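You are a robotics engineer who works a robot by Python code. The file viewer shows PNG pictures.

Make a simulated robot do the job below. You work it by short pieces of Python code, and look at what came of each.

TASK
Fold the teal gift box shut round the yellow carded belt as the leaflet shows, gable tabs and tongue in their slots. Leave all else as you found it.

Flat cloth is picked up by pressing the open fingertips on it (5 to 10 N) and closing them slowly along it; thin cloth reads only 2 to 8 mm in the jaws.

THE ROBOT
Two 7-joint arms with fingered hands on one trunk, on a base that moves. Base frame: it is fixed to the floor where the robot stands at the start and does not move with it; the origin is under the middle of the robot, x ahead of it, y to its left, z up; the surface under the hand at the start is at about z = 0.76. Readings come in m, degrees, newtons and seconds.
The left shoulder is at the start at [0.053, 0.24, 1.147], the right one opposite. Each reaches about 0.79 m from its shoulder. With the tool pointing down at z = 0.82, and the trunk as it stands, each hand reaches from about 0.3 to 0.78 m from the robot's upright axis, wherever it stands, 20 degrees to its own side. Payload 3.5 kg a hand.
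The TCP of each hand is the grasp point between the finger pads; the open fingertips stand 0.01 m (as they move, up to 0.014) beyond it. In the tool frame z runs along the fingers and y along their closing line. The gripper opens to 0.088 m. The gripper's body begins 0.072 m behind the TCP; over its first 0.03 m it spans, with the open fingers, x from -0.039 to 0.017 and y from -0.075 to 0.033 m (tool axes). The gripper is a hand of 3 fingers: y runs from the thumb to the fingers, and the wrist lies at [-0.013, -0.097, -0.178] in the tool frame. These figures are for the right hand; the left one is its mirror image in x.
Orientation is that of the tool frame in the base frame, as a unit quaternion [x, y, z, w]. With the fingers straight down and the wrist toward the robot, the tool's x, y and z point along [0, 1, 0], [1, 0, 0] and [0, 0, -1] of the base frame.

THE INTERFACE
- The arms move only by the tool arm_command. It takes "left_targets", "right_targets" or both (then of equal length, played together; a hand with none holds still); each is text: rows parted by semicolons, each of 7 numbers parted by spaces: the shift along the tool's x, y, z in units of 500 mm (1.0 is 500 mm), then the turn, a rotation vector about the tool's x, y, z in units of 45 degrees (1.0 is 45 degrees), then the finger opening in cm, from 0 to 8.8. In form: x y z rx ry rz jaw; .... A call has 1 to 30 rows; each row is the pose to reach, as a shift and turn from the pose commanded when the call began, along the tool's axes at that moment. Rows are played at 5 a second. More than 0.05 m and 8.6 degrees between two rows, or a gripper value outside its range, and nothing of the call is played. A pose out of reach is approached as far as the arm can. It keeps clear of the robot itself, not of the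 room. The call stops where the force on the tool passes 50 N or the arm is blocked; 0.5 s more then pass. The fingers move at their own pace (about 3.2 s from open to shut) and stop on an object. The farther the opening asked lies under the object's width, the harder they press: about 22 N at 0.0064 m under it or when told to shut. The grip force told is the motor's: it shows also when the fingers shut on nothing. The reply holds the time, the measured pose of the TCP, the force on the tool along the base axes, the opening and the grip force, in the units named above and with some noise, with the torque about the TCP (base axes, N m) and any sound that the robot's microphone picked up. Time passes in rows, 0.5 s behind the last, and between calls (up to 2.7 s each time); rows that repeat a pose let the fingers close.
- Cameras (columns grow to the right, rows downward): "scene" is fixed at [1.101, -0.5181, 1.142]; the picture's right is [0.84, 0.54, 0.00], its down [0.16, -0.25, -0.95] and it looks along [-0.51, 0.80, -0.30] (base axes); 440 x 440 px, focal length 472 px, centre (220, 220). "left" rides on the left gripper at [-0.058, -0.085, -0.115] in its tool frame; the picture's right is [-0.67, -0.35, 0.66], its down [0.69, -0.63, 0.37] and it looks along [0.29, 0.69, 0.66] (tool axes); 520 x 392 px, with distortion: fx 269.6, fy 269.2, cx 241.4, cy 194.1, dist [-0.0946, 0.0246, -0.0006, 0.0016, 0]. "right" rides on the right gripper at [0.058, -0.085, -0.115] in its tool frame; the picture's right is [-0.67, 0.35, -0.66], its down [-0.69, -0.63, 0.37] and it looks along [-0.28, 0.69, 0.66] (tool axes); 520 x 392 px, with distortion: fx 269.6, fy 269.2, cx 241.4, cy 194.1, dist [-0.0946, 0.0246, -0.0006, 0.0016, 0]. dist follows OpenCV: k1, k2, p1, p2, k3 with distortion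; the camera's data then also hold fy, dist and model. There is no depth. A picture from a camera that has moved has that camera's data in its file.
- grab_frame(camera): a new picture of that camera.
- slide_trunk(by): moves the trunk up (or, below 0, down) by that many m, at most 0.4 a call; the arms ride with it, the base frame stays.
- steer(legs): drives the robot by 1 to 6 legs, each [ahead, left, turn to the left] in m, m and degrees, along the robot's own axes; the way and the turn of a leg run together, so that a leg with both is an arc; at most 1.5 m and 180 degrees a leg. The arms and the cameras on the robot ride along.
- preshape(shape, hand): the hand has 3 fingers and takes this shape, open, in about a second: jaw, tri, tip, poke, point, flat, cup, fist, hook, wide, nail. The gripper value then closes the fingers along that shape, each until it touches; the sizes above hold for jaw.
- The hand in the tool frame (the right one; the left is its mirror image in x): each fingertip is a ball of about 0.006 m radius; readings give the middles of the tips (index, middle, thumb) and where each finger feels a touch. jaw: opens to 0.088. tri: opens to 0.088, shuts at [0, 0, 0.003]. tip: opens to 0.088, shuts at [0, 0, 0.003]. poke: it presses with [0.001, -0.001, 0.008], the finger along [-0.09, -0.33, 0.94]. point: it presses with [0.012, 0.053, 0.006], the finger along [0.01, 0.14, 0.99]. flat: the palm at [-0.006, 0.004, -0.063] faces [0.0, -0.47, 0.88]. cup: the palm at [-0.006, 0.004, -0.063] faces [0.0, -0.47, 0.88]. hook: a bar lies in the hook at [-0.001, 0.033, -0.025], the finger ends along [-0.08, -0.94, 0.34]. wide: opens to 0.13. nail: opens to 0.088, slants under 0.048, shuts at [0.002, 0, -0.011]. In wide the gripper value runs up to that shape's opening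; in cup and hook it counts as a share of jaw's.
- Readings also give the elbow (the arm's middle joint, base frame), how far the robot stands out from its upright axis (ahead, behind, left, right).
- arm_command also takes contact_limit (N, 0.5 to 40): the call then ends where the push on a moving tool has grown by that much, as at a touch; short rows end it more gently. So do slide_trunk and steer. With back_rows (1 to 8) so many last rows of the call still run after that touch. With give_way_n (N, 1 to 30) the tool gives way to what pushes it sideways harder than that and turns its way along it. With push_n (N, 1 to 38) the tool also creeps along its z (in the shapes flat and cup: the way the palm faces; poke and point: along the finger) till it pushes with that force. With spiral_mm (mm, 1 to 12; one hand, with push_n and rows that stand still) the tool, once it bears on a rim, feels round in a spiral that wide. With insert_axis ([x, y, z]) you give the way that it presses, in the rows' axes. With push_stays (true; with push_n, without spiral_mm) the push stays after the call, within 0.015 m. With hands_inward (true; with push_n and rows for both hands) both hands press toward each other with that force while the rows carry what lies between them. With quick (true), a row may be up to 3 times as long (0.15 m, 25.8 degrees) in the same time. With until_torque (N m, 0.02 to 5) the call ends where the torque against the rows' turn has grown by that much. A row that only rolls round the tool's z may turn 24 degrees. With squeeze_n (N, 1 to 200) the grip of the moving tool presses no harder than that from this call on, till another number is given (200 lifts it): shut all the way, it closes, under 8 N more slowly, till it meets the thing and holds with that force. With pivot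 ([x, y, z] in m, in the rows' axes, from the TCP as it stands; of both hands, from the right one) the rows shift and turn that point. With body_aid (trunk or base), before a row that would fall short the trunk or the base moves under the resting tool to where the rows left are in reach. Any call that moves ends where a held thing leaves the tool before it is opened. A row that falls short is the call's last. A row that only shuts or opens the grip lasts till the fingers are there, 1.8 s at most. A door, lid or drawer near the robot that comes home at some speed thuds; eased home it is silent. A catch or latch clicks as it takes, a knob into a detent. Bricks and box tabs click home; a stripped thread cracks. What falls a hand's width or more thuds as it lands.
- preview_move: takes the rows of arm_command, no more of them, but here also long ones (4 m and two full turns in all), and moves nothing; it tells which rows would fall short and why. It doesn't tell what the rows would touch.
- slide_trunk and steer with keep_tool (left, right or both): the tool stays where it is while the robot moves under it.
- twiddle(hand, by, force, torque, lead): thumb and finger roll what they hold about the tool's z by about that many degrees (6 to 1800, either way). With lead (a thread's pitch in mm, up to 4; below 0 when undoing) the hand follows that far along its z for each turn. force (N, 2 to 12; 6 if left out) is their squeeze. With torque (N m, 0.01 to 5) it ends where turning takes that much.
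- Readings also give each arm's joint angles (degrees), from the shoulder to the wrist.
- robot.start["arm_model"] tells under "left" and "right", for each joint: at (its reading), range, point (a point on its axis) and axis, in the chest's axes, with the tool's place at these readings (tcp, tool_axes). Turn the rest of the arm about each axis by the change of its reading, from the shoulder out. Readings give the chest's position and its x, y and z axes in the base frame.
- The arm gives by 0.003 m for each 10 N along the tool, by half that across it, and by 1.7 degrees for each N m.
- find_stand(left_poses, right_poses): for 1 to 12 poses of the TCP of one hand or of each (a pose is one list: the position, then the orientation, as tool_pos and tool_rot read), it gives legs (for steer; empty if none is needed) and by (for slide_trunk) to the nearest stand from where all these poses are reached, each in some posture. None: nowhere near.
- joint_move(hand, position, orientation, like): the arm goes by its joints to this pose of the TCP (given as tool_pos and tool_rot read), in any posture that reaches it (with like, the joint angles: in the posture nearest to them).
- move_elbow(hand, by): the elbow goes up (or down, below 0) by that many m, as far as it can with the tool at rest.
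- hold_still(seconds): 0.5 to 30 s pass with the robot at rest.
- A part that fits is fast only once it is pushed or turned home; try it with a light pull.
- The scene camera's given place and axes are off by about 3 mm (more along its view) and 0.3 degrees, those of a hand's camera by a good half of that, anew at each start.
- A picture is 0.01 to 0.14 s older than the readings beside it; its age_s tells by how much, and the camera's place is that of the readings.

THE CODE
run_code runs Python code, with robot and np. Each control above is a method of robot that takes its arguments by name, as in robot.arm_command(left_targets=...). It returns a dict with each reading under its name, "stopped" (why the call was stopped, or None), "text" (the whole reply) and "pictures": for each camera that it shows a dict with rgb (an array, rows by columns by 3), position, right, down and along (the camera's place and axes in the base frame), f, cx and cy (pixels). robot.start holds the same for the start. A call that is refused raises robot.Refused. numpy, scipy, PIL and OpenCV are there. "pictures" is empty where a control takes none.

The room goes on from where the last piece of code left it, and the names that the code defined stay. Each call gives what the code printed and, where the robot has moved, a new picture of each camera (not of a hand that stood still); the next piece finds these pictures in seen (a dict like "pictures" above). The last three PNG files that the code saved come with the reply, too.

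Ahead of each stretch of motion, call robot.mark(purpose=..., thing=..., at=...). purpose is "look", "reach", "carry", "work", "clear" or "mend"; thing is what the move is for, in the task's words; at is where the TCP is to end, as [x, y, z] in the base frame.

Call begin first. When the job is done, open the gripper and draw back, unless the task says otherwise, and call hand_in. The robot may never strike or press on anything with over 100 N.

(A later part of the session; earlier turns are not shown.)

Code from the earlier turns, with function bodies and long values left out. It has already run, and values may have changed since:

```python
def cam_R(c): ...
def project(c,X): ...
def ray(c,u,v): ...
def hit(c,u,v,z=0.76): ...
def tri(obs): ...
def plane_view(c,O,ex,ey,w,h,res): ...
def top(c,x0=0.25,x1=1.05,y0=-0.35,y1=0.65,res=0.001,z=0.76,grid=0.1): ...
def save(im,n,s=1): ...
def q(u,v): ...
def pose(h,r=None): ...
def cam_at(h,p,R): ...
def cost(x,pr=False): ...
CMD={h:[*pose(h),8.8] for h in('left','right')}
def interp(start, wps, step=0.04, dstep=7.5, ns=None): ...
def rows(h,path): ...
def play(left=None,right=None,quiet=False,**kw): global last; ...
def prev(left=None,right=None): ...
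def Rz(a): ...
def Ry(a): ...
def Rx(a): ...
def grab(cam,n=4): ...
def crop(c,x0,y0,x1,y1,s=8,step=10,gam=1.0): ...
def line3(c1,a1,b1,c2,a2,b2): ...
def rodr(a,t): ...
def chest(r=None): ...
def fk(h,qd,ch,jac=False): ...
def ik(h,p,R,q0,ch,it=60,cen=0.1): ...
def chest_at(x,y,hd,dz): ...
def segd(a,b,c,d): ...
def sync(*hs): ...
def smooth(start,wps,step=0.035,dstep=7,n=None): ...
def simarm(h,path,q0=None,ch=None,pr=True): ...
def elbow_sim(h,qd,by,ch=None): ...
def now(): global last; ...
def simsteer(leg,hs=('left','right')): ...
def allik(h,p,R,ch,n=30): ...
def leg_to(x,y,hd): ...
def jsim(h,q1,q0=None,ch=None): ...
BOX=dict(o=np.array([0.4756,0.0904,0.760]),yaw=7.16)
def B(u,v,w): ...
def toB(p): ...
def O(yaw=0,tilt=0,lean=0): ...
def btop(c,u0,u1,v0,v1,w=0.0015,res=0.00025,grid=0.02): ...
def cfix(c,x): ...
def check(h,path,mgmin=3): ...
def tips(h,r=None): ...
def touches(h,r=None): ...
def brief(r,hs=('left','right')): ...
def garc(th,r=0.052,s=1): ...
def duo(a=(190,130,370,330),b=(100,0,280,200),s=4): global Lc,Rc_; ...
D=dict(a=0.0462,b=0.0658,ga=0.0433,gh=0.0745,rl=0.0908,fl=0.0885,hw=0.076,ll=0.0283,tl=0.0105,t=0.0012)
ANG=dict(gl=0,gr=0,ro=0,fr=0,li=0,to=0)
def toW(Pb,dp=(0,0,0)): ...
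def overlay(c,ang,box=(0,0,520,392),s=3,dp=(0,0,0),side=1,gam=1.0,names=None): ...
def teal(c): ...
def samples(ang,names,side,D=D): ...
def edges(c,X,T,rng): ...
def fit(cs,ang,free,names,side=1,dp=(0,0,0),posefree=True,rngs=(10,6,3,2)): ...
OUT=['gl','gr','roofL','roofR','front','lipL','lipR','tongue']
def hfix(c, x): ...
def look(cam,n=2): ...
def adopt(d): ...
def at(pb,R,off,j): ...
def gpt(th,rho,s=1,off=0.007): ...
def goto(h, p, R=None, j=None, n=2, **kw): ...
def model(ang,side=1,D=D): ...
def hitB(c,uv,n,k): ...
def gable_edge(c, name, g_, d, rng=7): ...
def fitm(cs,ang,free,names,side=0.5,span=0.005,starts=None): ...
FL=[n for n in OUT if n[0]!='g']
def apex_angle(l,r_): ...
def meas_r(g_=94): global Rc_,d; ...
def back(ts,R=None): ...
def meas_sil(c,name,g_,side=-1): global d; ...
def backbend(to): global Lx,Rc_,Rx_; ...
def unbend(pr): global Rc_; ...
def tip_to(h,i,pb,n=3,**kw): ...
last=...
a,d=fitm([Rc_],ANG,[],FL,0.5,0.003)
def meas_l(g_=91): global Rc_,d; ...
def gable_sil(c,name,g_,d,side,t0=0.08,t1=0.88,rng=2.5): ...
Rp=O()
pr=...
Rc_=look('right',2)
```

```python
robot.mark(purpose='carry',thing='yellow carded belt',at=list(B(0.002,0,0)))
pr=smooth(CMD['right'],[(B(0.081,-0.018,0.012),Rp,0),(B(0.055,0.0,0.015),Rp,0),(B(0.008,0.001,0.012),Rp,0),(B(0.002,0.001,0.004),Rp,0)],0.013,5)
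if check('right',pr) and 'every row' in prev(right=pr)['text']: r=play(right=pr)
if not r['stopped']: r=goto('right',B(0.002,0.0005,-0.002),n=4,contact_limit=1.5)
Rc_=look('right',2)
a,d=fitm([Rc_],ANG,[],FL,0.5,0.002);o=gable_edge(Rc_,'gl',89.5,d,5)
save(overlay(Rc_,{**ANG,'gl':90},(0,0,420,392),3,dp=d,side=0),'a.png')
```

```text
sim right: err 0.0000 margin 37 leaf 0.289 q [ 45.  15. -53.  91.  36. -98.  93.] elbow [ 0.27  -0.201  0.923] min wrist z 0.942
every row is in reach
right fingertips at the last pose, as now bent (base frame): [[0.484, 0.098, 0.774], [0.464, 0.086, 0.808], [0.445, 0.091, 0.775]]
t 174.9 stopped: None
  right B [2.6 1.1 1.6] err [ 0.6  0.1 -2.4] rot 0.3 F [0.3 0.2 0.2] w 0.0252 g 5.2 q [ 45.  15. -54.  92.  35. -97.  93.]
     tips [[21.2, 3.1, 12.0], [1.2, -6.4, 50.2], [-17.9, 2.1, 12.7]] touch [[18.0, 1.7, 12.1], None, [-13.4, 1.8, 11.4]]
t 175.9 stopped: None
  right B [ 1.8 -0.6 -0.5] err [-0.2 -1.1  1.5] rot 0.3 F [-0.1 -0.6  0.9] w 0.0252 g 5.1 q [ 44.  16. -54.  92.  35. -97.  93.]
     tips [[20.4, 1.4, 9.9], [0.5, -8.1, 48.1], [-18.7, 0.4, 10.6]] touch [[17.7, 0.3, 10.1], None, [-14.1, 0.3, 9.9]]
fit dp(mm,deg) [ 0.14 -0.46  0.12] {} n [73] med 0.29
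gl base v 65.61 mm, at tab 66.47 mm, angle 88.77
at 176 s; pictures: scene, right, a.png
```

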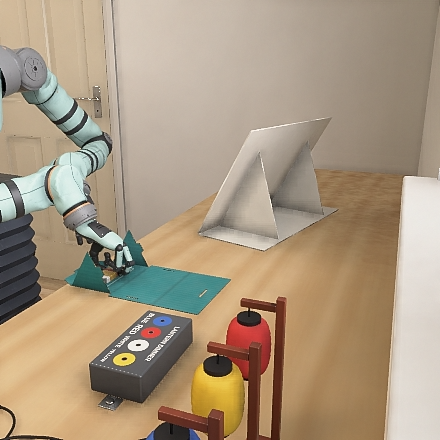

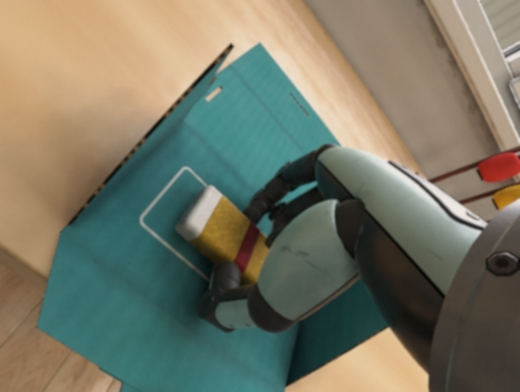

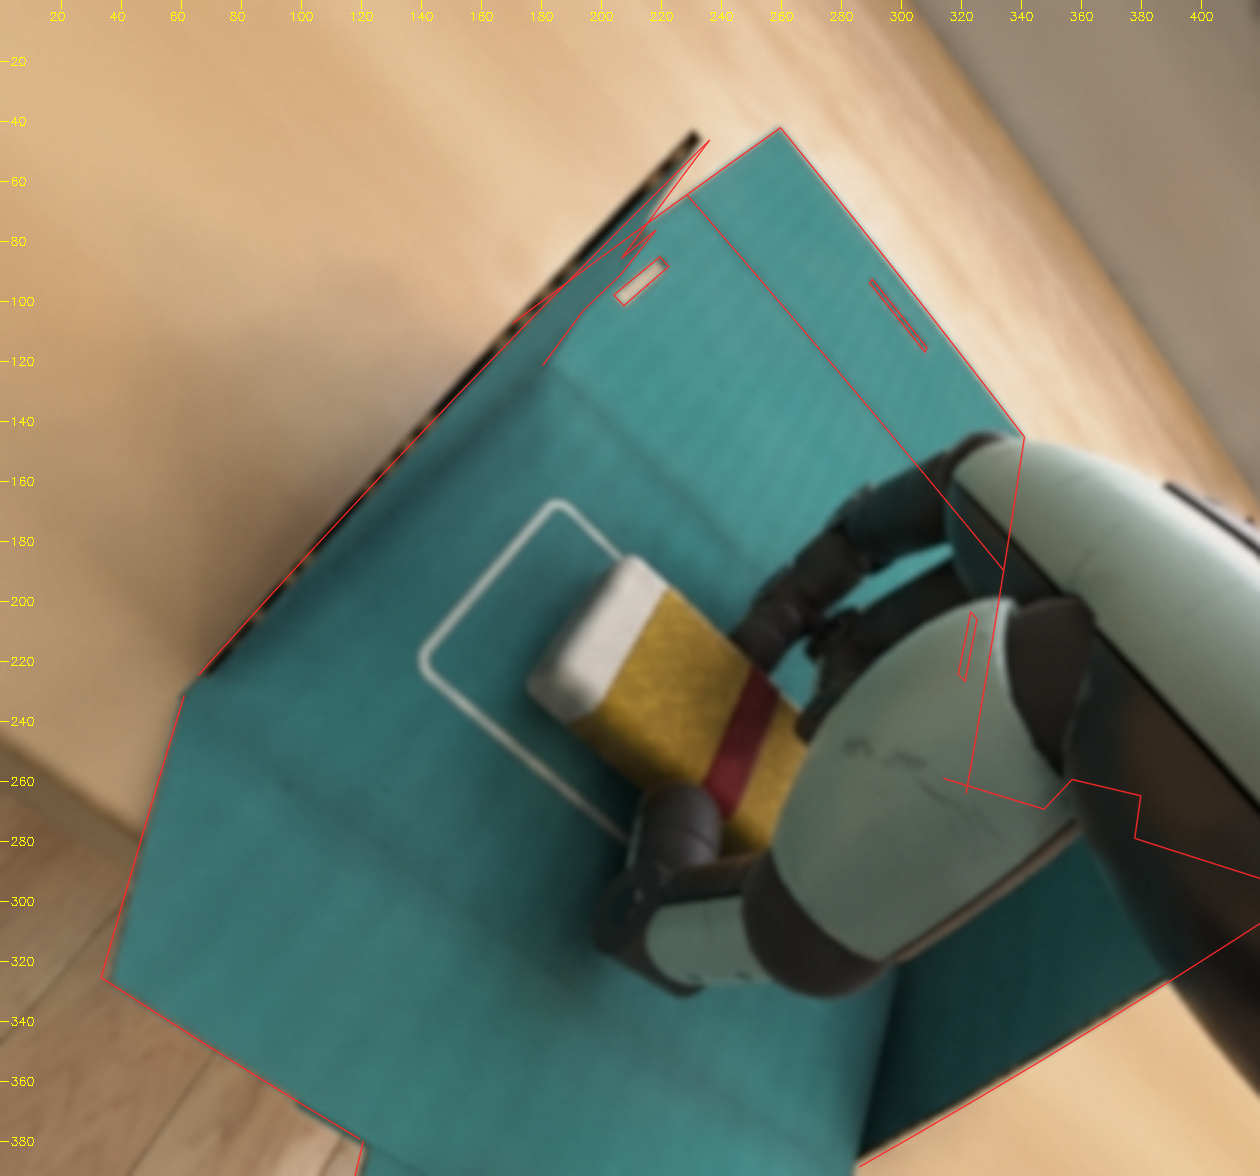

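```python
ANG['gl']=88.9
robot.mark(purpose='clear',thing='yellow carded belt',at=list(B(0.01,0,0.028)))
p=CMD['right'][0]
r=play(right=[(p+[0,0,0.001],Rp,3.9)],quiet=True)
robot.mark(purpose='reach',thing='roof panel of the teal gift box',at=list(B(0.205,-0.01,0.0)))
pr=smooth(CMD['right'],[(p+[0,0,0.028],Rp,4.0),(B(0.14,-0.008,0.026),Rp,4.2)],0.022,5)
if check('right',pr): r=play(right=pr)
simsteer([0,0,16])
```

```text
sim right: err 0.0000 margin 33 leaf 0.291 q [ 65.  10. -50.  53.  41. -73.  74.] elbow [ 0.327 -0.139  0.999] min wrist z 0.961
t 179.0 stopped: None
  right B [141.9 -11.2  27.8] err [ 1.9 -3.2  1.8] rot 0.3 F [ 0.8 -0.9  0.5] w 0.0427 g 0.1 q [ 65.  11. -51.  55.  42. -74.  74.]
     tips [[168.7, -9.8, 39.0], [139.4, -18.0, 67.5], [115.7, -10.7, 39.9]] touch [None, None, None]
left [-0.021  0.027  9.667] [ 17.  48. -56. 130.   7. -55.  65.] 0.0 [0.024 0.484 0.932] 0.355
right [-0.021  0.027  9.667] [ 63.  14. -50.  59.  42. -76.  76.] 0.0 [ 0.339 -0.151  0.993] 0.31
left [-0.021  0.027 12.333] [ 20.  46. -57. 129.   9. -55.  63.] 0.0 [0.019 0.481 0.93 ] 0.355
right [-0.021  0.027 12.333] [ 60.  18. -49.  64.  42. -78.  78.] 0.0 [ 0.347 -0.157  0.987] 0.31
left [-0.021  0.027 15.   ] [ 23.  45. -59. 127.  10. -54.  61.] 0.0 [0.014 0.477 0.927] 0.355
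right [-0.021  0.027 15.   ] [ 58.  21. -47.  68.  43. -81.  80.] 0.0 [ 0.354 -0.163  0.982] 0.31
left [-0.021  0.027 17.667] [ 25.  43. -61. 125.  12. -54.  59.] 0.0 [0.009 0.474 0.926] 0.355
right [-0.021  0.027 17.667] [ 55.  25. -46.  72.  43. -83.  82.] 0.0 [ 0.362 -0.168  0.978] 0.31
left [-0.021  0.027 20.333] [ 28.  41. -62. 124.  14. -53.  58.] 0.0 [0.004 0.47  0.925] 0.355
right [-0.021  0.027 20.333] [ 53.  28. -45.  76.  44. -85.  84.] 0.0 [ 0.369 -0.172  0.974] 0.31
left [-0.021  0.027 23.   ] [ 31.  39. -64. 122.  16. -52.  56.] 0.0 [-0.001  0.466  0.924] 0.355
right [-0.021  0.027 23.   ] [ 50.  32. -43.  80.  44. -86.  86.] 0.0 [ 0.376 -0.176  0.972] 0.31
at 179 s; pictures: scene, right
```

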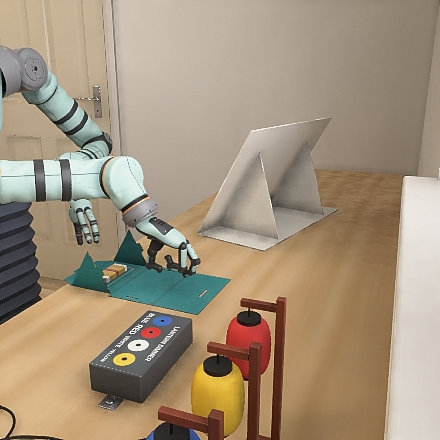

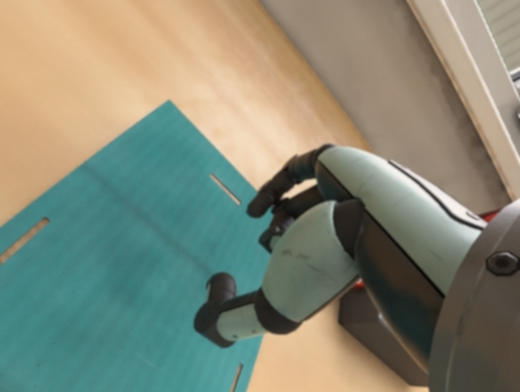

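```python
offI=np.array(last['right_fingertips'][0]);print(offI)
def chain(al,be,x,off=0.0):
    a_,g_=np.radians(al),np.radians(al+be)
    return np.array([D['a']+D['rl']*np.cos(a_)+x*np.cos(g_)+off*np.sin(g_),0.0012+D['rl']*np.sin(a_)+x*np.sin(g_)-off*np.cos(g_)])
x_,y_,hd=last['robot x, y, heading'];ch=chest_at(x_,y_,hd+16,0)
wp=[at((0.236,-0.01,0.007),O(0,-4),offI,4.2)]
for al in range(0,101,20):
    c_=chain(al,20+al*0.15,0.075,0.007);wp.append(at((c_[0],-0.01,c_[1]),O(0,al*0.2),offI,4.2))
o=simarm('right',interp(CMD['right'],wp),[50,32,-43,80,44,-86,86],ch)
if max(x[1] for x in o)<0.002:
    last=robot.steer(legs=[[0,0,16]],keep_tool='both');sync();brief(last);print(last['robot x, y, heading'])
```

```text
[ 0.0014  0.0268 -0.0112]
[0.6384 0.1113 0.7718] [ 55.  28. -44.  65.  45. -78.  79.] 0.0 el [ 0.384 -0.148  0.984] leaf 0.291
[0.6725 0.1151 0.7577] [ 62.  23. -45.  46.  47. -67.  68.] 0.0 el [ 0.391 -0.108  1.004] leaf 0.291
[0.6474 0.111  0.7691] [ 56.  28. -45.  64.  43. -74.  79.] 0.0 el [ 0.385 -0.147  0.986] leaf 0.293
[0.6385 0.1096 0.7972] [ 54.  31. -44.  73.  43. -81.  83.] 0.0 el [ 0.386 -0.162  0.986] leaf 0.291
[0.6297 0.1081 0.8252] [ 54.  33. -43.  80.  44. -87.  86.] 0.0 el [ 0.387 -0.174  0.988] leaf 0.289
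[0.6112 0.1051 0.8478] [ 52.  35. -41.  89.  45. -94.  91.] 0.0 el [ 0.384 -0.187  0.985] leaf 0.288
[0.5927 0.1022 0.8704] [  50.   36.  -40.   97.   46. -101.   95.] 0.0 el [ 0.382 -0.196  0.982] leaf 0.286
[0.5672 0.098  0.8843] [  48.   36.  -39.  105.   46. -107.   99.] 0.0 el [ 0.375 -0.205  0.975] leaf 0.286
[0.5417 0.0939 0.8982] [  45.   36.  -39.  112.   46. -115.  104.] 0.0 el [ 0.368 -0.21   0.967] leaf 0.289
[0.5129 0.0892 0.9014] [  42.   35.  -40.  119.   45. -121.  108.] 0.0 el [ 0.356 -0.215  0.954] leaf 0.295
[0.4841 0.0846 0.9046] [  39.   34.  -41.  125.   43. -127.  111.] 0.0 el [ 0.343 -0.216  0.94 ] leaf 0.304
[0.4561 0.0801 0.8968] [  36.   33.  -44.  130.   38. -130.  114.] 0.0 el [ 0.326 -0.221  0.926] leaf 0.313
[0.4281 0.0755 0.8889] [  32.   31.  -48.  133.   33. -133.  117.] 0.0 el [ 0.309 -0.225  0.913] leaf 0.324
t 182.0 stopped: None
  left B [-138.7  101.1   21.3] err [0. 0. 0.] rot 0.0 F [0.4 0.4 0.1] w 0.0825 g 0.1 q [ 31.  39. -64. 122.  15. -53.  57.]
     tips [[-101.8, 70.7, 36.3], [-94.7, 82.0, 35.5], [-177.8, 127.5, 2.0]] touch [None, None, None]
  right B [141.3  -4.9  28.3] err [0. 0. 0.] rot 0.0 F [-0.5  0.2  0.3] w 0.0427 g 0.1 q [ 49.  31. -42.  81.  44. -88.  86.]
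     tips [[168.1, -3.3, 39.5], [138.8, -11.5, 68.0], [115.1, -4.5, 40.4]] touch [None, None, None]
[-0.0218, 0.0302, 23.6]
at 182 s; pictures: scene, right
```

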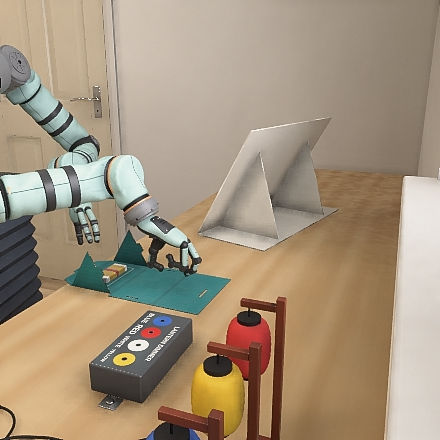

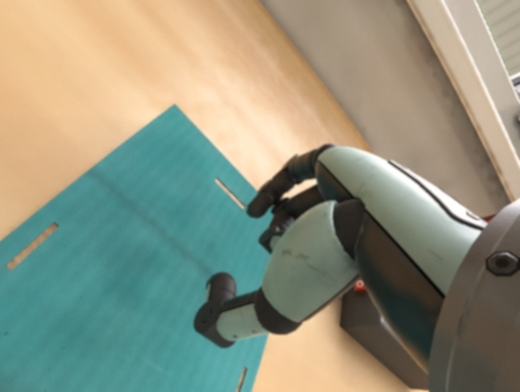

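```python
Rc_=look('right',1);Lc=look('left',1);Sc2=look('scene',1)
a,d=fitm([Rc_,Lc,Sc2],ANG,[],OUT,0,0.002);adopt(d)
offF=np.mean(last['left_fingertips'][:2],0);Rh=O(-35,20);Re=O(0,-5)
robot.mark(purpose='reach',thing='roof panel of the teal gift box',at=list(at((0.235,-0.003,0.007),Re,offI,4.2)[0]))
pl=smooth(CMD['left'],[at((-0.04,0.008,0.027),Rh,offF,8.8),at((-0.032,0.0,0.014),Rh,offF,8.8)],0.02,n=7)
pr=smooth(CMD['right'],[at((0.228,-0.003,0.025),Re,offI,4.2),at((0.235,-0.003,0.014),Re,offI,4.2)],0.02,n=7)
if check('left',pl) and check('right',pr):
    r=play(left=pl,right=pr)
    robot.mark(purpose='work',thing='floor panel of the teal gift box',at=list(at((-0.032,0.0,0.007),Rh,offF,8.8)[0]))
    r=goto('left',at((-0.032,0.0,0.002),Rh,offF,8.8)[0],n=6,contact_limit=6)
    r=play(left=[tuple(CMD['left'])]*3,push_n=7,push_stays=True)
    robot.mark(purpose='reach',thing='roof panel of the teal gift box',at=list(at((0.235,-0.003,0.007),Re,offI,4.2)[0]))
    r=tip_to('right',0,(0.235,-0.003,0.002),7,contact_limit=2.5);brief(r,('left',))
Rc_=look('right',1);a,d=fit([Rc_],ANG,[],FL,0.5)
```

```text
fit dp(mm,deg) [-1.12  0.99 -0.18] {} n [64, 110, 195] med 0.49
  sim left: err 0.0000 margin 25 leaf 0.272 q [ 40.  22. -67. 101.  16. -49.  55.] elbow [0.071 0.403 0.912] min wrist z 0.893
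  sim right: err 0.0000 margin 45 leaf 0.282 q [ 62.  23. -43.  47.  48. -70.  68.] elbow [ 0.393 -0.104  1.005] min wrist z 0.951
t 184.5 stopped: None
  left B [-71.9  24.    0.2] err [ 0.1 -1.4  0.8] rot 0.3 F [-0.9 -0.5  0. ] w 0.0825 g 0.0 q [ 39.  22. -66. 102.  16. -50.  54.]
     tips [[-35.5, -7.0, 15.1], [-28.2, 4.1, 14.2], [-110.6, 51.1, -18.9]] touch [None, None, None]
  right B [207.1  -4.9   5.3] err [-0.2 -0.5  0.1] rot 0.3 F [ 1.  -0.3  0.2] w 0.0427 g 0.1 q [ 61.  24. -42.  49.  47. -71.  69.]
     tips [[234.8, -3.5, 14.2], [207.9, -11.4, 45.1], [182.0, -4.3, 19.6]] touch [None, None, None]
t 186.4 stopped: stopped in row 6 (left hand): the force on the tool changed by as much as was asked; the commanded pose now lies on the row's line, as far along as the tool got
  left B [-72.3  25.3  -8. ] err [-0.3 -0.1  4.6] rot 0.6 F [ 0.3 -0.4  3.4] w 0.0821 g 0.1 q [ 38.  22. -67. 100.  14. -48.  55.]
     tips [[-38.7, -4.6, 5.4], [-27.5, 4.9, 5.4], [-110.8, 52.2, -27.8]] touch [[-37.7, -5.0, 1.4], [-25.3, 3.1, 1.0], None]
t 187.4 stopped: None
  left B [-71.8  24.   -9.3] err [ 0.5 -1.3 -1.3] rot 0.1 F [-0.7  0.1  4.3] w 0.0803 g 0.1 q [ 38.  22. -67. 100.  14. -48.  55.]
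     tips [[-35.2, -6.6, 6.1], [-26.9, 3.2, 6.3], [-110.3, 50.9, -29.1]] touch [None, [-23.0, 2.7, 0.2], None]
  * left_still pressing with 7
t 189.6 stopped: stopped in row 7 (right hand): the force on the tool changed by as much as was asked; the commanded pose now lies on the row's line, as far along as the tool got
  right B [206.9  -3.5  -2.1] err [-0.4  1.   4.8] rot 0.3 F [-0.  -0.1  1.1] w 0.0429 g 0.1 q [ 61.  23. -43.  47.  46. -70.  68.]
     tips [[234.6, -2.0, 6.8], [207.7, -9.9, 37.7], [181.9, -2.8, 12.2]] touch [[232.0, -0.3, -0.2], None, None]
  * left_still pressing with 7
t 189.6 stopped: stopped in row 7 (right hand): the force on the tool changed by as much as was asked; the commanded pose now lies on the row's line, as far along as the tool got
  left B [-71.4  24.   -9.1] err [0.4 0.  0.2] rot 0.4 F [-1.9  0.4  7.6] w 0.0803 g 0.0 q [ 38.  22. -66. 100.  13. -47.  55.]
     tips [[-35.0, -6.6, 6.6], [-27.3, 4.1, 5.9], [-109.7, 50.9, -29.2]] touch [None, [-23.7, 2.4, 1.0], None]
  * left_still pressing with 7
fit dp(mm,deg) [-0.39 -1.76  0.2 ] {} n [50] med 0.07
at 190 s; pictures: scene, right, left
```

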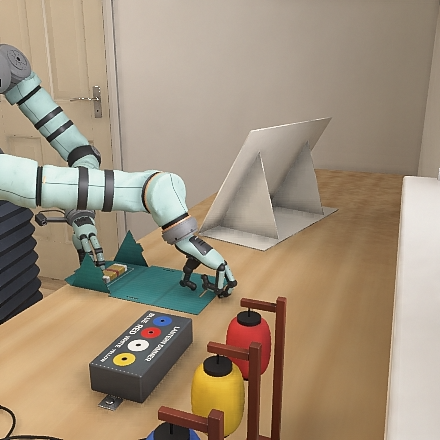

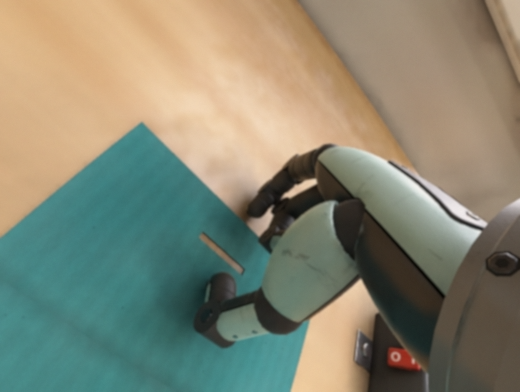

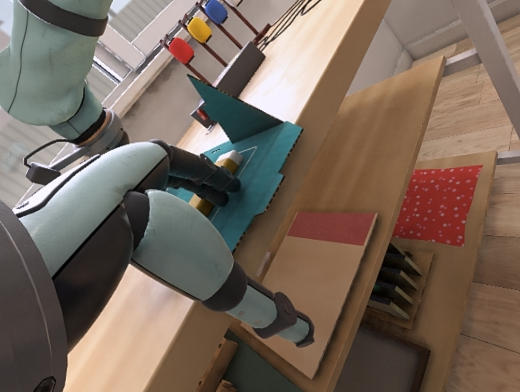

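```python
robot.mark(purpose='work',thing='roof panel of the teal gift box',at=list(B(0.176,-0.004,0.055)))
def rel(h,dv): return CMD[h][0]+Rz(BOX['yaw']).apply(dv)
r=play(right=interp(CMD['right'],[(rel('right',[-0.009,0,0]),CMD['right'][1],4.2)],ns=[8])+[(rel('right',[-0.009,0,0]),CMD['right'][1],4.2)]*2,push_n=2.5);brief(r,('left',))
Rc_=look('right',2);a,d=fit([Rc_],ANG,[],FL,0.5)
save(crop(Rc_,210,160,310,260,8,gam=0.7),'a.png')
```

```text
t 193.1 stopped: None
  right B [198.9  -2.8  -1.2] err [0.9 0.7 0.9] rot 0.1 F [3.1 0.9 2.6] w 0.0438 g 0.0 q [ 59.  24. -42.  52.  46. -72.  71.]
     tips [[227.6, -2.9, 6.1], [199.6, -9.3, 38.6], [173.8, -2.2, 13.1]] touch [[225.2, -4.7, 1.5], None, None]
  * left_still pressing with 7
t 193.1 stopped: None
  left B [-70.2  23.9  -8. ] err [ 1.6 -0.2  1.3] rot 0.4 F [-1.1  0.2  7.7] w 0.0802 g 0.0 q [ 38.  22. -66. 100.  14. -47.  55.]
     tips [[-33.8, -6.8, 7.7], [-26.1, 3.9, 7.0], [-108.5, 50.7, -28.1]] touch [None, [-23.1, 1.6, 2.8], None]
  * left_still pressing with 7
fit dp(mm,deg) [-2.46 -1.41  0.27] {} n [47] med 0.03
at 194 s; pictures: scene, right, a.png
```

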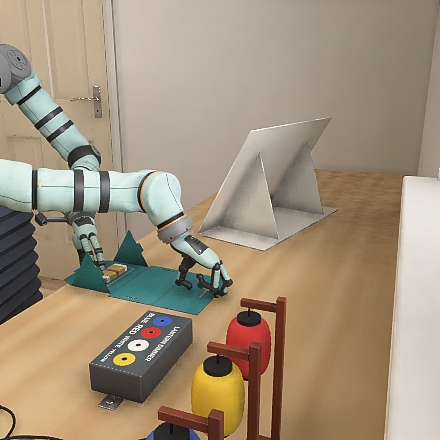

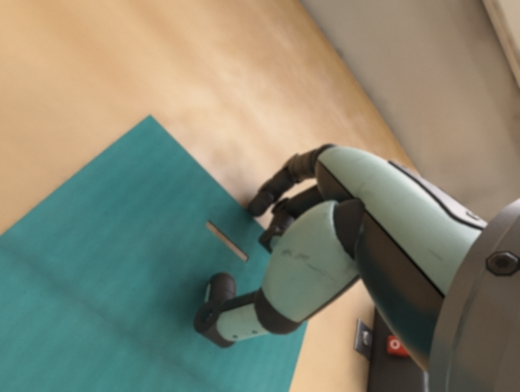

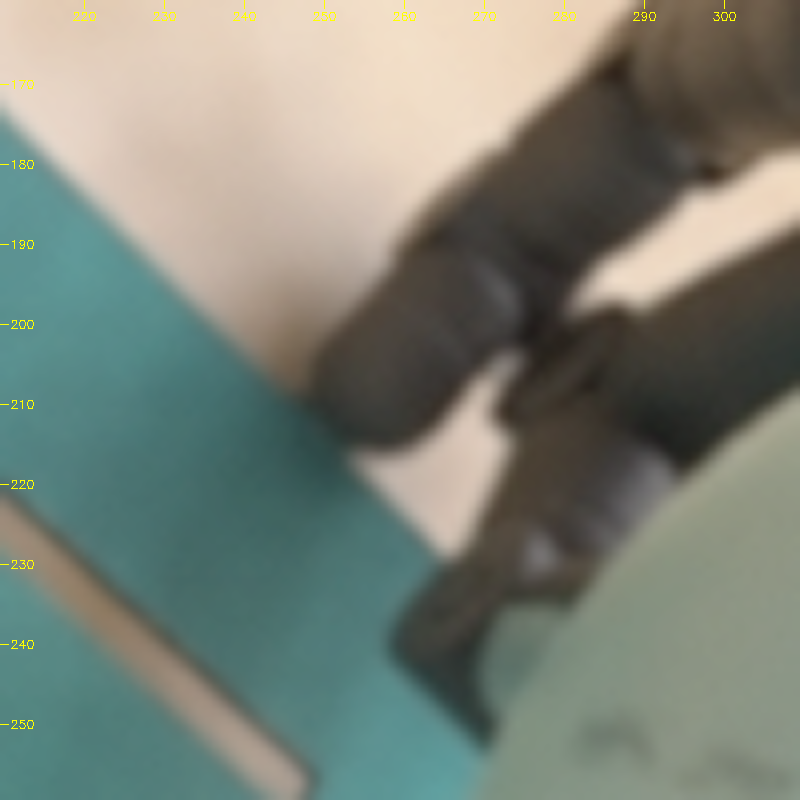

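```python
pr=[(rel('right',[0.0885*(np.cos(t)-1)-0.0006-0.002*t/0.7,0,0.0885*np.sin(t)+0.001]),CMD['right'][1],4.2) for t in np.radians([1.5,4,7,11,15,20,25,30,35,40])]
r=play(right=pr);brief(r,('left',))
Rc_=look('right',1);Sc2=look('scene',2)
a,d=fitm([Rc_,Sc2],{**ANG,'fr':38},['ro','fr'],OUT,0,0.003)
save(overlay(Sc2,a,(55,200,255,330),6,dp=d,side=0),'a.png')
```

```text
t 198.4 stopped: None
  right B [174.5  -6.2  54.6] err [-1.  -3.4 -2.1] rot 0.1 F [-1.  -1.1  0.4] w 0.0427 g 0.1 q [ 56.  29. -38.  70.  51. -89.  79.]
     tips [[202.3, -5.3, 63.2], [175.3, -12.7, 94.4], [149.4, -5.6, 68.9]] touch [None, None, None]
  * left_still pressing with 7
t 198.4 stopped: None
  left B [-71.6  24.4  -9.1] err [0.2 0.4 0.2] rot 0.4 F [-2.5  0.2  6.6] w 0.0805 g 0.1 q [ 38.  22. -66. 100.  14. -47.  54.]
     tips [[-35.2, -6.3, 6.6], [-27.2, 4.2, 5.3], [-110.0, 51.3, -29.2]] touch [None, [-23.5, 1.6, 1.1], None]
  * left_still pressing with 7
fit dp(mm,deg) [-2.37 -0.65 -0.74] {'ro': 0.2, 'fr': 0.1} n [70, 197] med 0.24
at 200 s; pictures: scene, right, a.png
```

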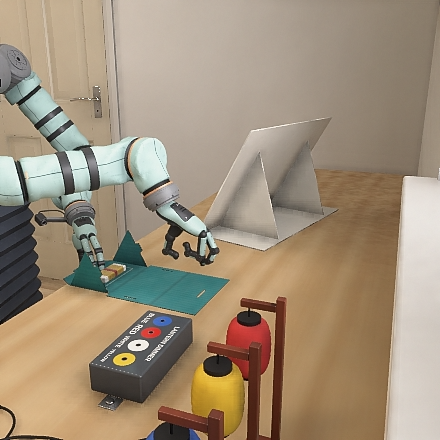

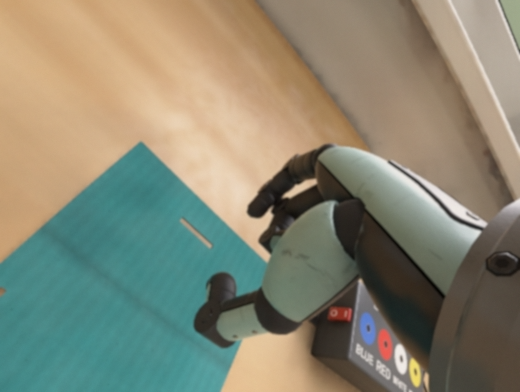

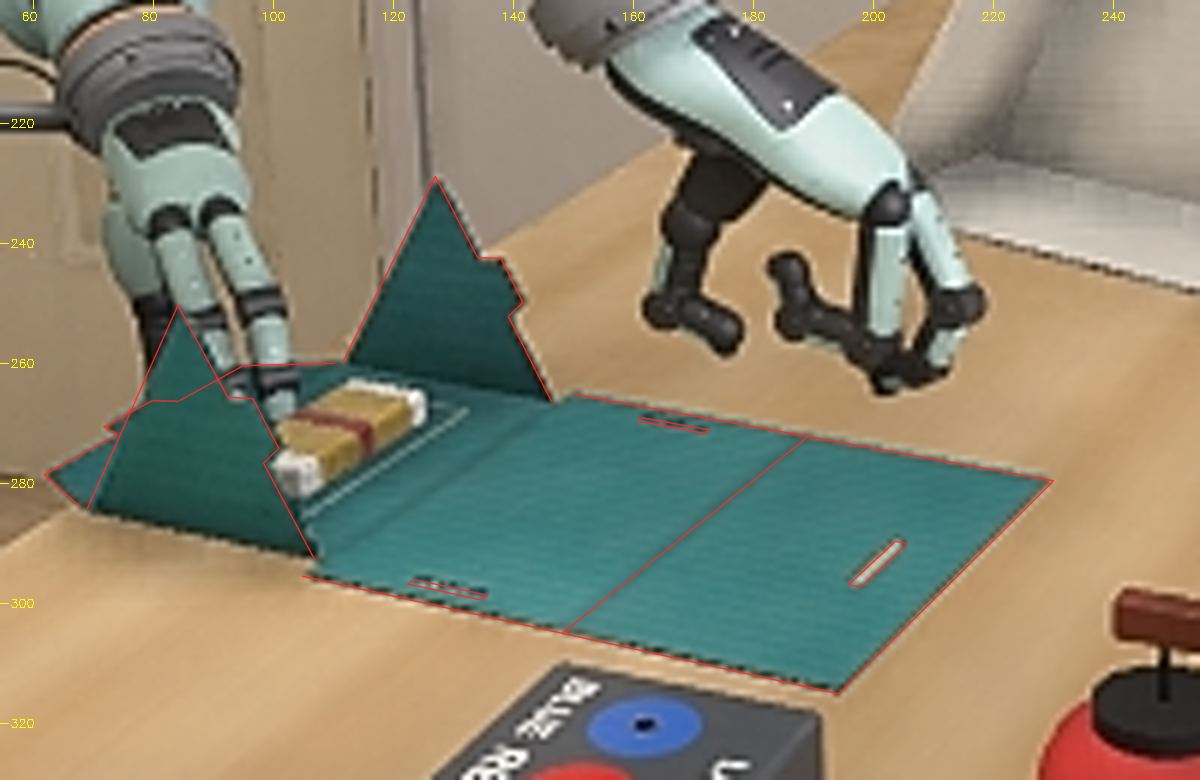

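```python
Lc=look('left',1)
a,d=fit([Rc_,Lc],ANG,[],OUT+['slotT'],0.5,dp=d,rngs=(4,2));a,d=fit([Rc_],ANG,[],FL,0.5,dp=d,rngs=(4,2));adopt(d)
Rp=O()
def swing(g0,al,be):
    # tool pose that rides on the front panel
    r_=np.array([g0[0]-D['a']-D['rl'],g0[2]-0.0012]);c_=chain(al,be,r_[0],-r_[1]);return (B(c_[0],g0[1],c_[1]),O(0,al+be),0)
pr=smooth(CMD['right'],[(B(0.212,-0.001,0.02),Rp,3.2),(B(0.216,-0.001,0.005),Rp,3.0)],0.013,5)
o=simarm('right',pr+[swing([0.216,0,-0.004],al,min(8,al)) for al in range(0,66,6)])
robot.mark(purpose='mend',thing='roof panel of the teal gift box',at=list(B(0.216,-0.001,-0.004)))
r=play(right=pr)
r=goto('right',B(0.216,-0.001,-0.009),n=7,contact_limit=3.5)
Rc_=look('right',2);a,d=fit([Rc_],ANG,[],FL,0.5)
save(crop(Rc_,170,180,300,320,7,gam=0.7),'a.png')
```

```text
fit dp(mm,deg) [-2.03 -1.12 -0.59] {} n [89, 30] med 0.23
fit dp(mm,deg) [-2.03 -1.95 -0.33] {} n [71] med 0.05
[0.6477 0.1197 0.8101] [ 58.  28. -39.  65.  49. -85.  76.] 0.0 el [ 0.392 -0.135  0.997] leaf 0.279
[0.6564 0.1207 0.8026] [ 58.  27. -40.  62.  47. -81.  75.] 0.0 el [ 0.392 -0.13   0.998] leaf 0.279
[0.6636 0.1215 0.7943] [ 59.  26. -41.  59.  45. -77.  74.] 0.0 el [ 0.392 -0.125  0.999] leaf 0.28
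[0.6691 0.1222 0.7854] [ 59.  25. -41.  56.  43. -74.  73.] 0.0 el [ 0.391 -0.12   0.998] leaf 0.281
[0.673  0.1228 0.7759] [ 59.  25. -42.  53.  42. -70.  73.] 0.0 el [ 0.389 -0.116  0.997] leaf 0.282
[0.6755 0.1232 0.765 ] [ 60.  23. -43.  49.  41. -67.  71.] 0.0 el [ 0.388 -0.109  0.997] leaf 0.283
[0.6754 0.1241 0.756 ] [ 60.  23. -44.  47.  40. -65.  71.] 0.0 el [ 0.386 -0.104  0.996] leaf 0.283
[0.6743 0.124  0.782 ] [ 55.  27. -46.  63.  26. -67.  84.] 0.0 el [ 0.381 -0.14   0.98 ] leaf 0.284
[0.6705 0.1234 0.8022] [ 52.  29. -46.  71.  17. -69.  91.] 0.0 el [ 0.376 -0.157  0.971] leaf 0.283
[0.6654 0.1226 0.8192] [ 49.  30. -46.  77.  10. -72.  96.] 0.0 el [ 0.371 -0.168  0.965] leaf 0.283
[0.6585 0.1216 0.8356] [ 47.  31. -46.  81.   3. -74. 100.] 0.0 el [ 0.365 -0.177  0.958] leaf 0.282
[0.65   0.1203 0.8511] [ 45.  31. -47.  86.  -4. -76. 104.] 0.0 el [ 0.358 -0.185  0.952] leaf 0.281
[0.6399 0.1187 0.8657] [ 43.  32. -48.  89. -12. -78. 108.] 0.0 el [ 0.352 -0.192  0.945] leaf 0.279
[0.6284 0.117  0.8791] [ 41.  32. -49.  92. -19. -80. 111.] 0.0 el [ 0.345 -0.198  0.939] leaf 0.277
[0.6155 0.115  0.8913] [ 39.  32. -50.  94. -26. -82. 115.] 0.0 el [ 0.338 -0.203  0.933] leaf 0.275
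[0.6015 0.1129 0.902 ] [ 37.  32. -51.  95. -33. -84. 119.] 0.0 el [ 0.331 -0.207  0.927] leaf 0.273
[0.5864 0.1106 0.9111] [ 36.  31. -53.  96. -40. -87. 123.] 0.0 el [ 0.324 -0.21   0.922] leaf 0.273
t 203.6 stopped: None
  right B [213.7  -4.1   3.5] err [-2.3 -3.1 -1.5] rot 0.3 F [-0.1  0.3  0.2] w 0.0303 g 0.0 q [ 58.  24. -42.  52.  40. -68.  72.]
     tips [[233.6, -3.3, 15.0], [211.1, -10.9, 43.2], [192.3, -3.6, 15.7]] touch [None, None, None]
  * left_still pressing with 7
t 205.7 stopped: stopped in row 7 (right hand): the force on the tool changed by as much as was asked; the commanded pose now lies on the row's line, as far along as the tool got
  right B [215.3   0.1  -3.4] err [-0.7  1.1  5.6] rot 0.3 F [-0.  -0.9  1.8] w 0.0302 g 0.0 q [ 59.  23. -42.  49.  39. -66.  71.]
     tips [[236.4, 1.0, 7.0], [212.2, -6.9, 35.8], [195.2, 1.3, 8.3]] touch [None, None, [194.0, -0.6, 1.8]]
  * left_still pressing with 7
fit dp(mm,deg) [-0.31  0.43  0.09] {} n [50] med 0.01
at 206 s; pictures: scene, right, a.png
```

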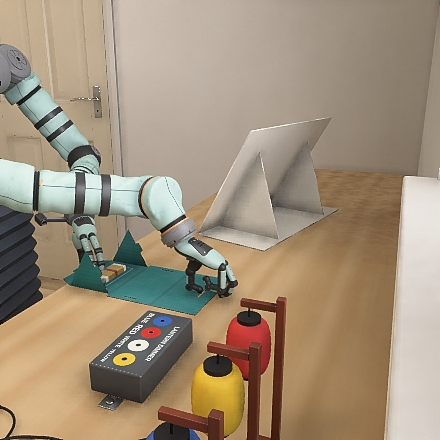

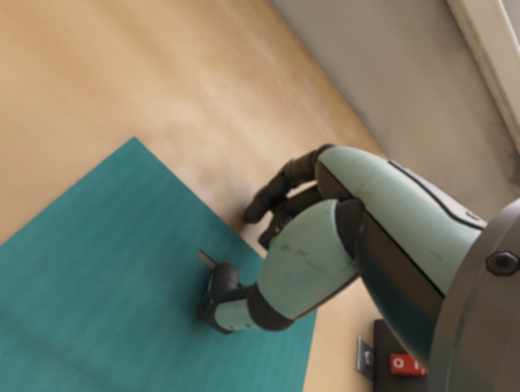

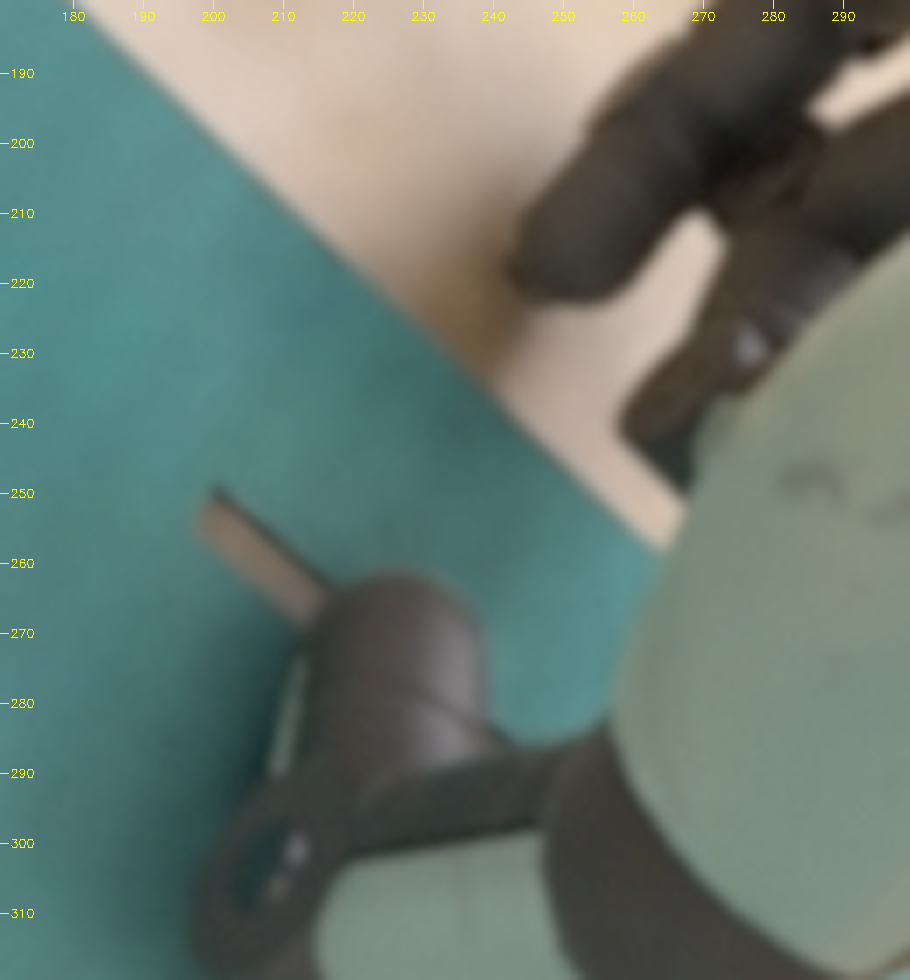

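```python
robot.mark(purpose='work',thing='roof panel of the teal gift box',at=list(swing([0.216,0,-0.004],62,8)[0]))
r=play(right=[(CMD['right'][0],CMD['right'][1],0)]*2,push_n=3.5,squeeze_n=5);brief(r,('left',))
Rc_=look('right',2);a,d=fit([Rc_],ANG,[],FL,0.5)
save(crop(Rc_,170,180,300,320,7,gam=0.7),'a.png')
```

```text
t 209.4 stopped: None
  right B [218.3  -0.3  -4.2] err [ 3.  -0.4 -0.8] rot 0.2 F [ 5.8 -0.8  2.9] w 0.0123 g 5.0 q [ 59.  23. -43.  48.  39. -66.  71.]
     tips [[228.1, 1.9, 5.2], [215.5, -7.0, 44.1], [204.6, 2.1, 9.4]] touch [[223.6, -0.3, 1.7], None, [204.5, 1.5, 1.6]]
  * left_still pressing with 7
t 209.4 stopped: None
  left B [-69.4  25.2  -7.5] err [ 0.5 -0.4  1.8] rot 0.2 F [-1.8 -0.1  7.1] w 0.0801 g 0.0 q [ 38.  22. -66. 100.  14. -47.  54.]
     tips [[-32.7, -5.3, 8.0], [-25.4, 6.0, 7.5], [-107.9, 51.9, -27.4]] touch [None, [-22.3, 3.0, 2.0], None]
  * left_still pressing with 7
fit dp(mm,deg) [-1.46  1.26  0.14] {} n [50] med 0.07
at 210 s; pictures: scene, right, a.png
```

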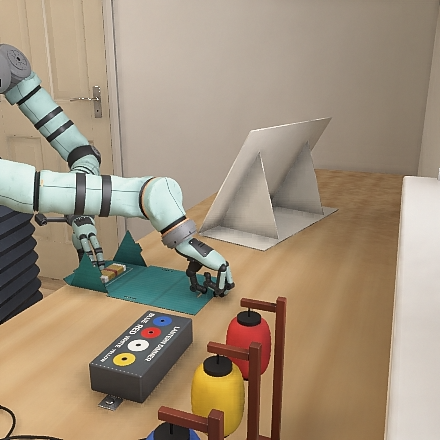

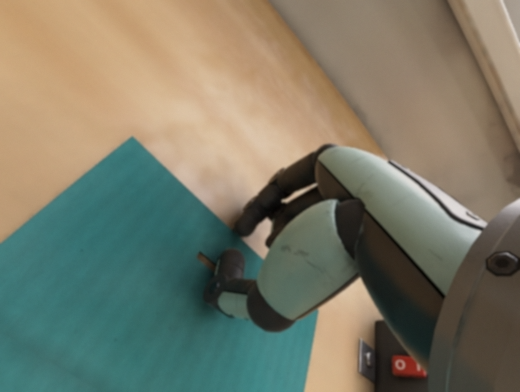

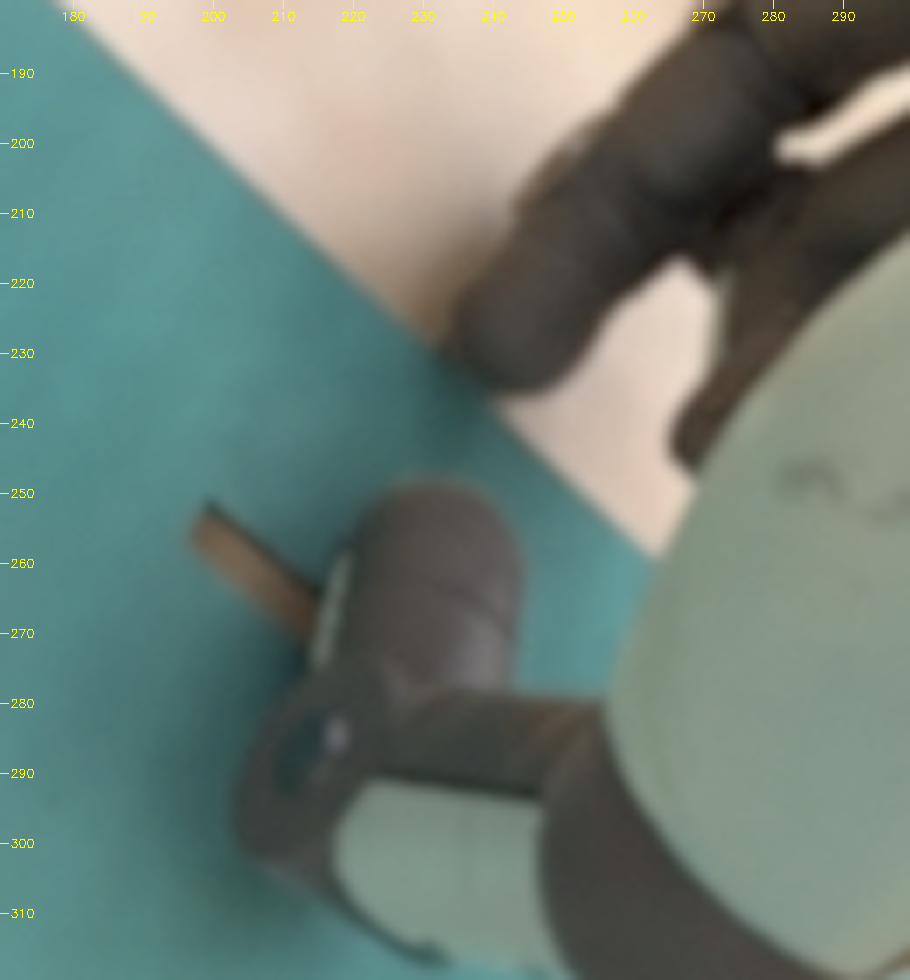

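```python
sync('right');pe=CMD['right'][0].copy()
def earc(ts): return [(pe+Rz(BOX['yaw']).apply([0.0885*(np.cos(t)-1),0,0.0885*np.sin(t)+0.001]),Rp,0) for t in np.radians(ts)]
r=play(right=earc([1.5,4,7,11,15]));brief(r,('left',))
Rc_=look('right',1);Sc2=look('scene',2)
a,d=fitm([Rc_,Sc2],{**ANG,'fr':12},['ro','fr'],OUT,0,0.002)
save(overlay(Sc2,a,(55,200,255,330),6,dp=d,side=0),'a.png')
```

```text
t 213.6 stopped: stopped in row 3 (right hand): the held thing left the tool; the commanded pose is now the measured one
  right B [217.6   0.3   2.7] err [  2.3   0.6 -17. ] rot 0.4 F [3.6 1.2 0.6] w 0.009 g 5.3 q [ 59.  23. -42.  50.  39. -68.  72.]
     tips [[226.6, 1.8, 12.5], [214.6, -6.0, 51.0], [204.9, 2.3, 15.3]] touch [[222.3, -0.6, 7.6], None, None]
  * left_still pressing with 7
t 213.6 stopped: stopped in row 3 (right hand): the held thing left the tool; the commanded pose is now the measured one
  left B [-69.5  25.5  -7.8] err [ 0.4 -0.1  1.5] rot 0.2 F [-2.4  1.   7.2] w 0.0808 g 0.0 q [ 38.  22. -66. 100.  14. -47.  54.]
     tips [[-32.9, -5.0, 7.7], [-25.4, 5.5, 7.3], [-108.1, 52.2, -27.7]] touch [None, [-21.4, 3.1, 2.7], None]
  * left_still pressing with 7
fit dp(mm,deg) [-2.    2.77 -0.54] {'ro': 1.2, 'fr': 0.5} n [50, 165] med 0.27
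at 215 s; pictures: scene, right, a.png
```

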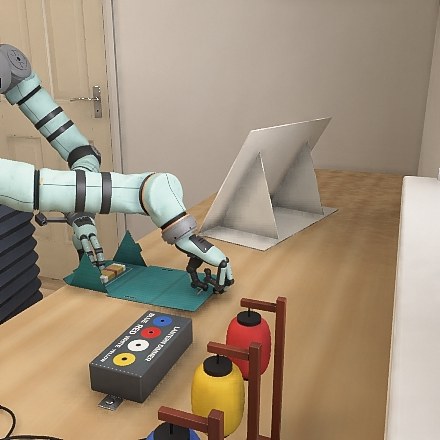

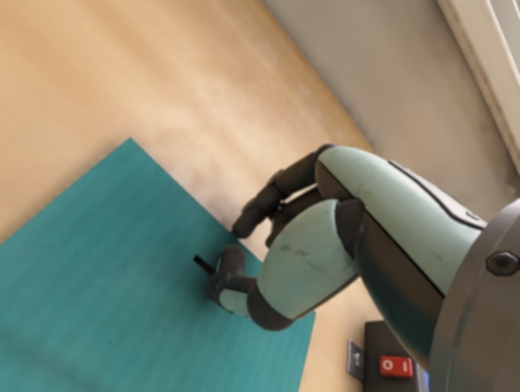

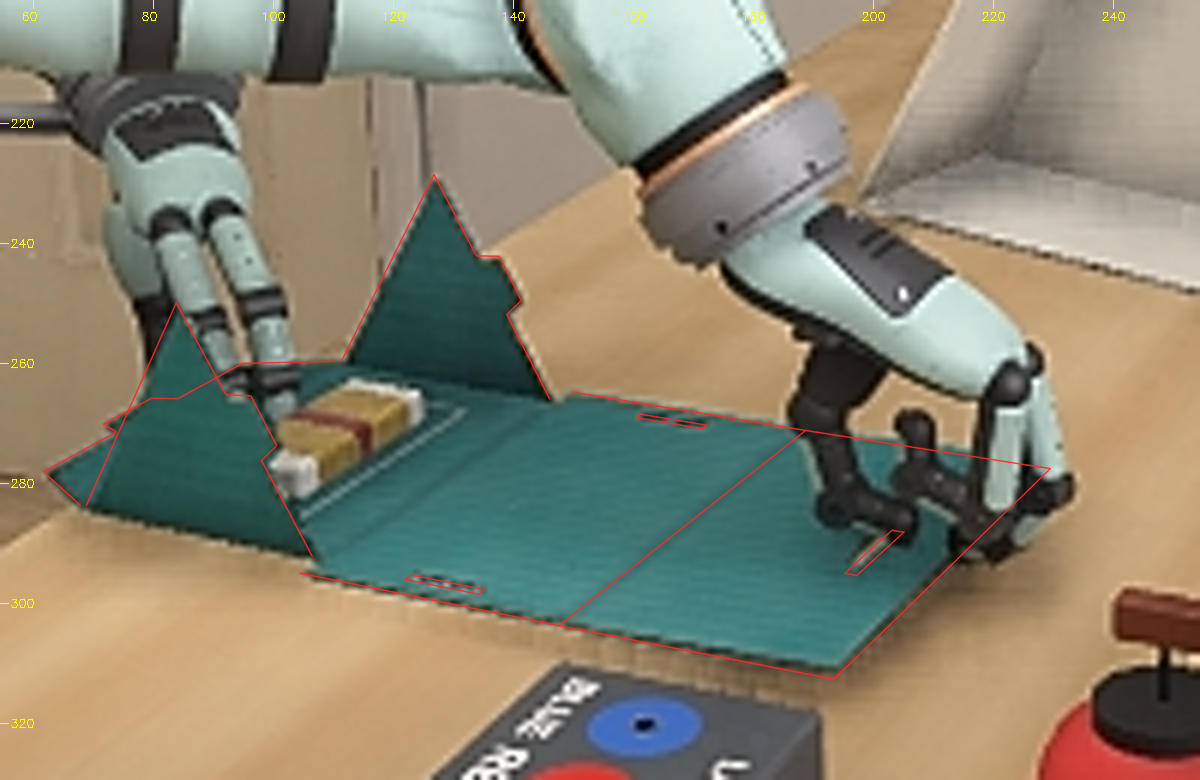

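```python
pe=pe+Rz(BOX['yaw']).apply([-0.0012,0.0005,0])
r=play(right=earc([7,11,15,20,25,30,35,39]));brief(r,('left',))
Rc_=look('right',1);Sc2=look('scene',2)
a,d=fitm([Rc_,Sc2],{**ANG,'fr':39},['ro','fr'],OUT,0,0.003)
save(overlay(Sc2,a,(55,200,255,330),6,dp=d,side=0),'a.png')
```

```text
t 218.8 stopped: None
  right B [197.7  -0.9  54.7] err [ 0.3 -1.1  2.2] rot 0.5 F [ 5.9 -1.3  3.7] w 0.0037 g 5.6 q [ 56.  28. -38.  67.  44. -83.  78.]
     tips [[202.7, 1.8, 66.0], [194.6, -7.3, 103.0], [188.1, 1.3, 67.6]] touch [[198.2, 2.8, 60.8], None, None]
  * left_still pressing with 7
t 218.8 stopped: None
  left B [-69.5  25.4  -7.8] err [ 0.4 -0.2  1.5] rot 0.3 F [-3.4  0.5  8.2] w 0.0808 g 0.0 q [ 38.  22. -66. 100.  14. -47.  54.]
     tips [[-32.9, -5.1, 7.7], [-25.4, 5.4, 7.3], [-108.1, 52.1, -27.7]] touch [None, [-22.6, 3.4, 1.6], None]
  * left_still pressing with 7
fit dp(mm,deg) [-2.65  2.36 -0.91] {'ro': -1.1, 'fr': 45.2} n [51, 142] med 0.26
at 220 s; pictures: scene, right, a.png
```

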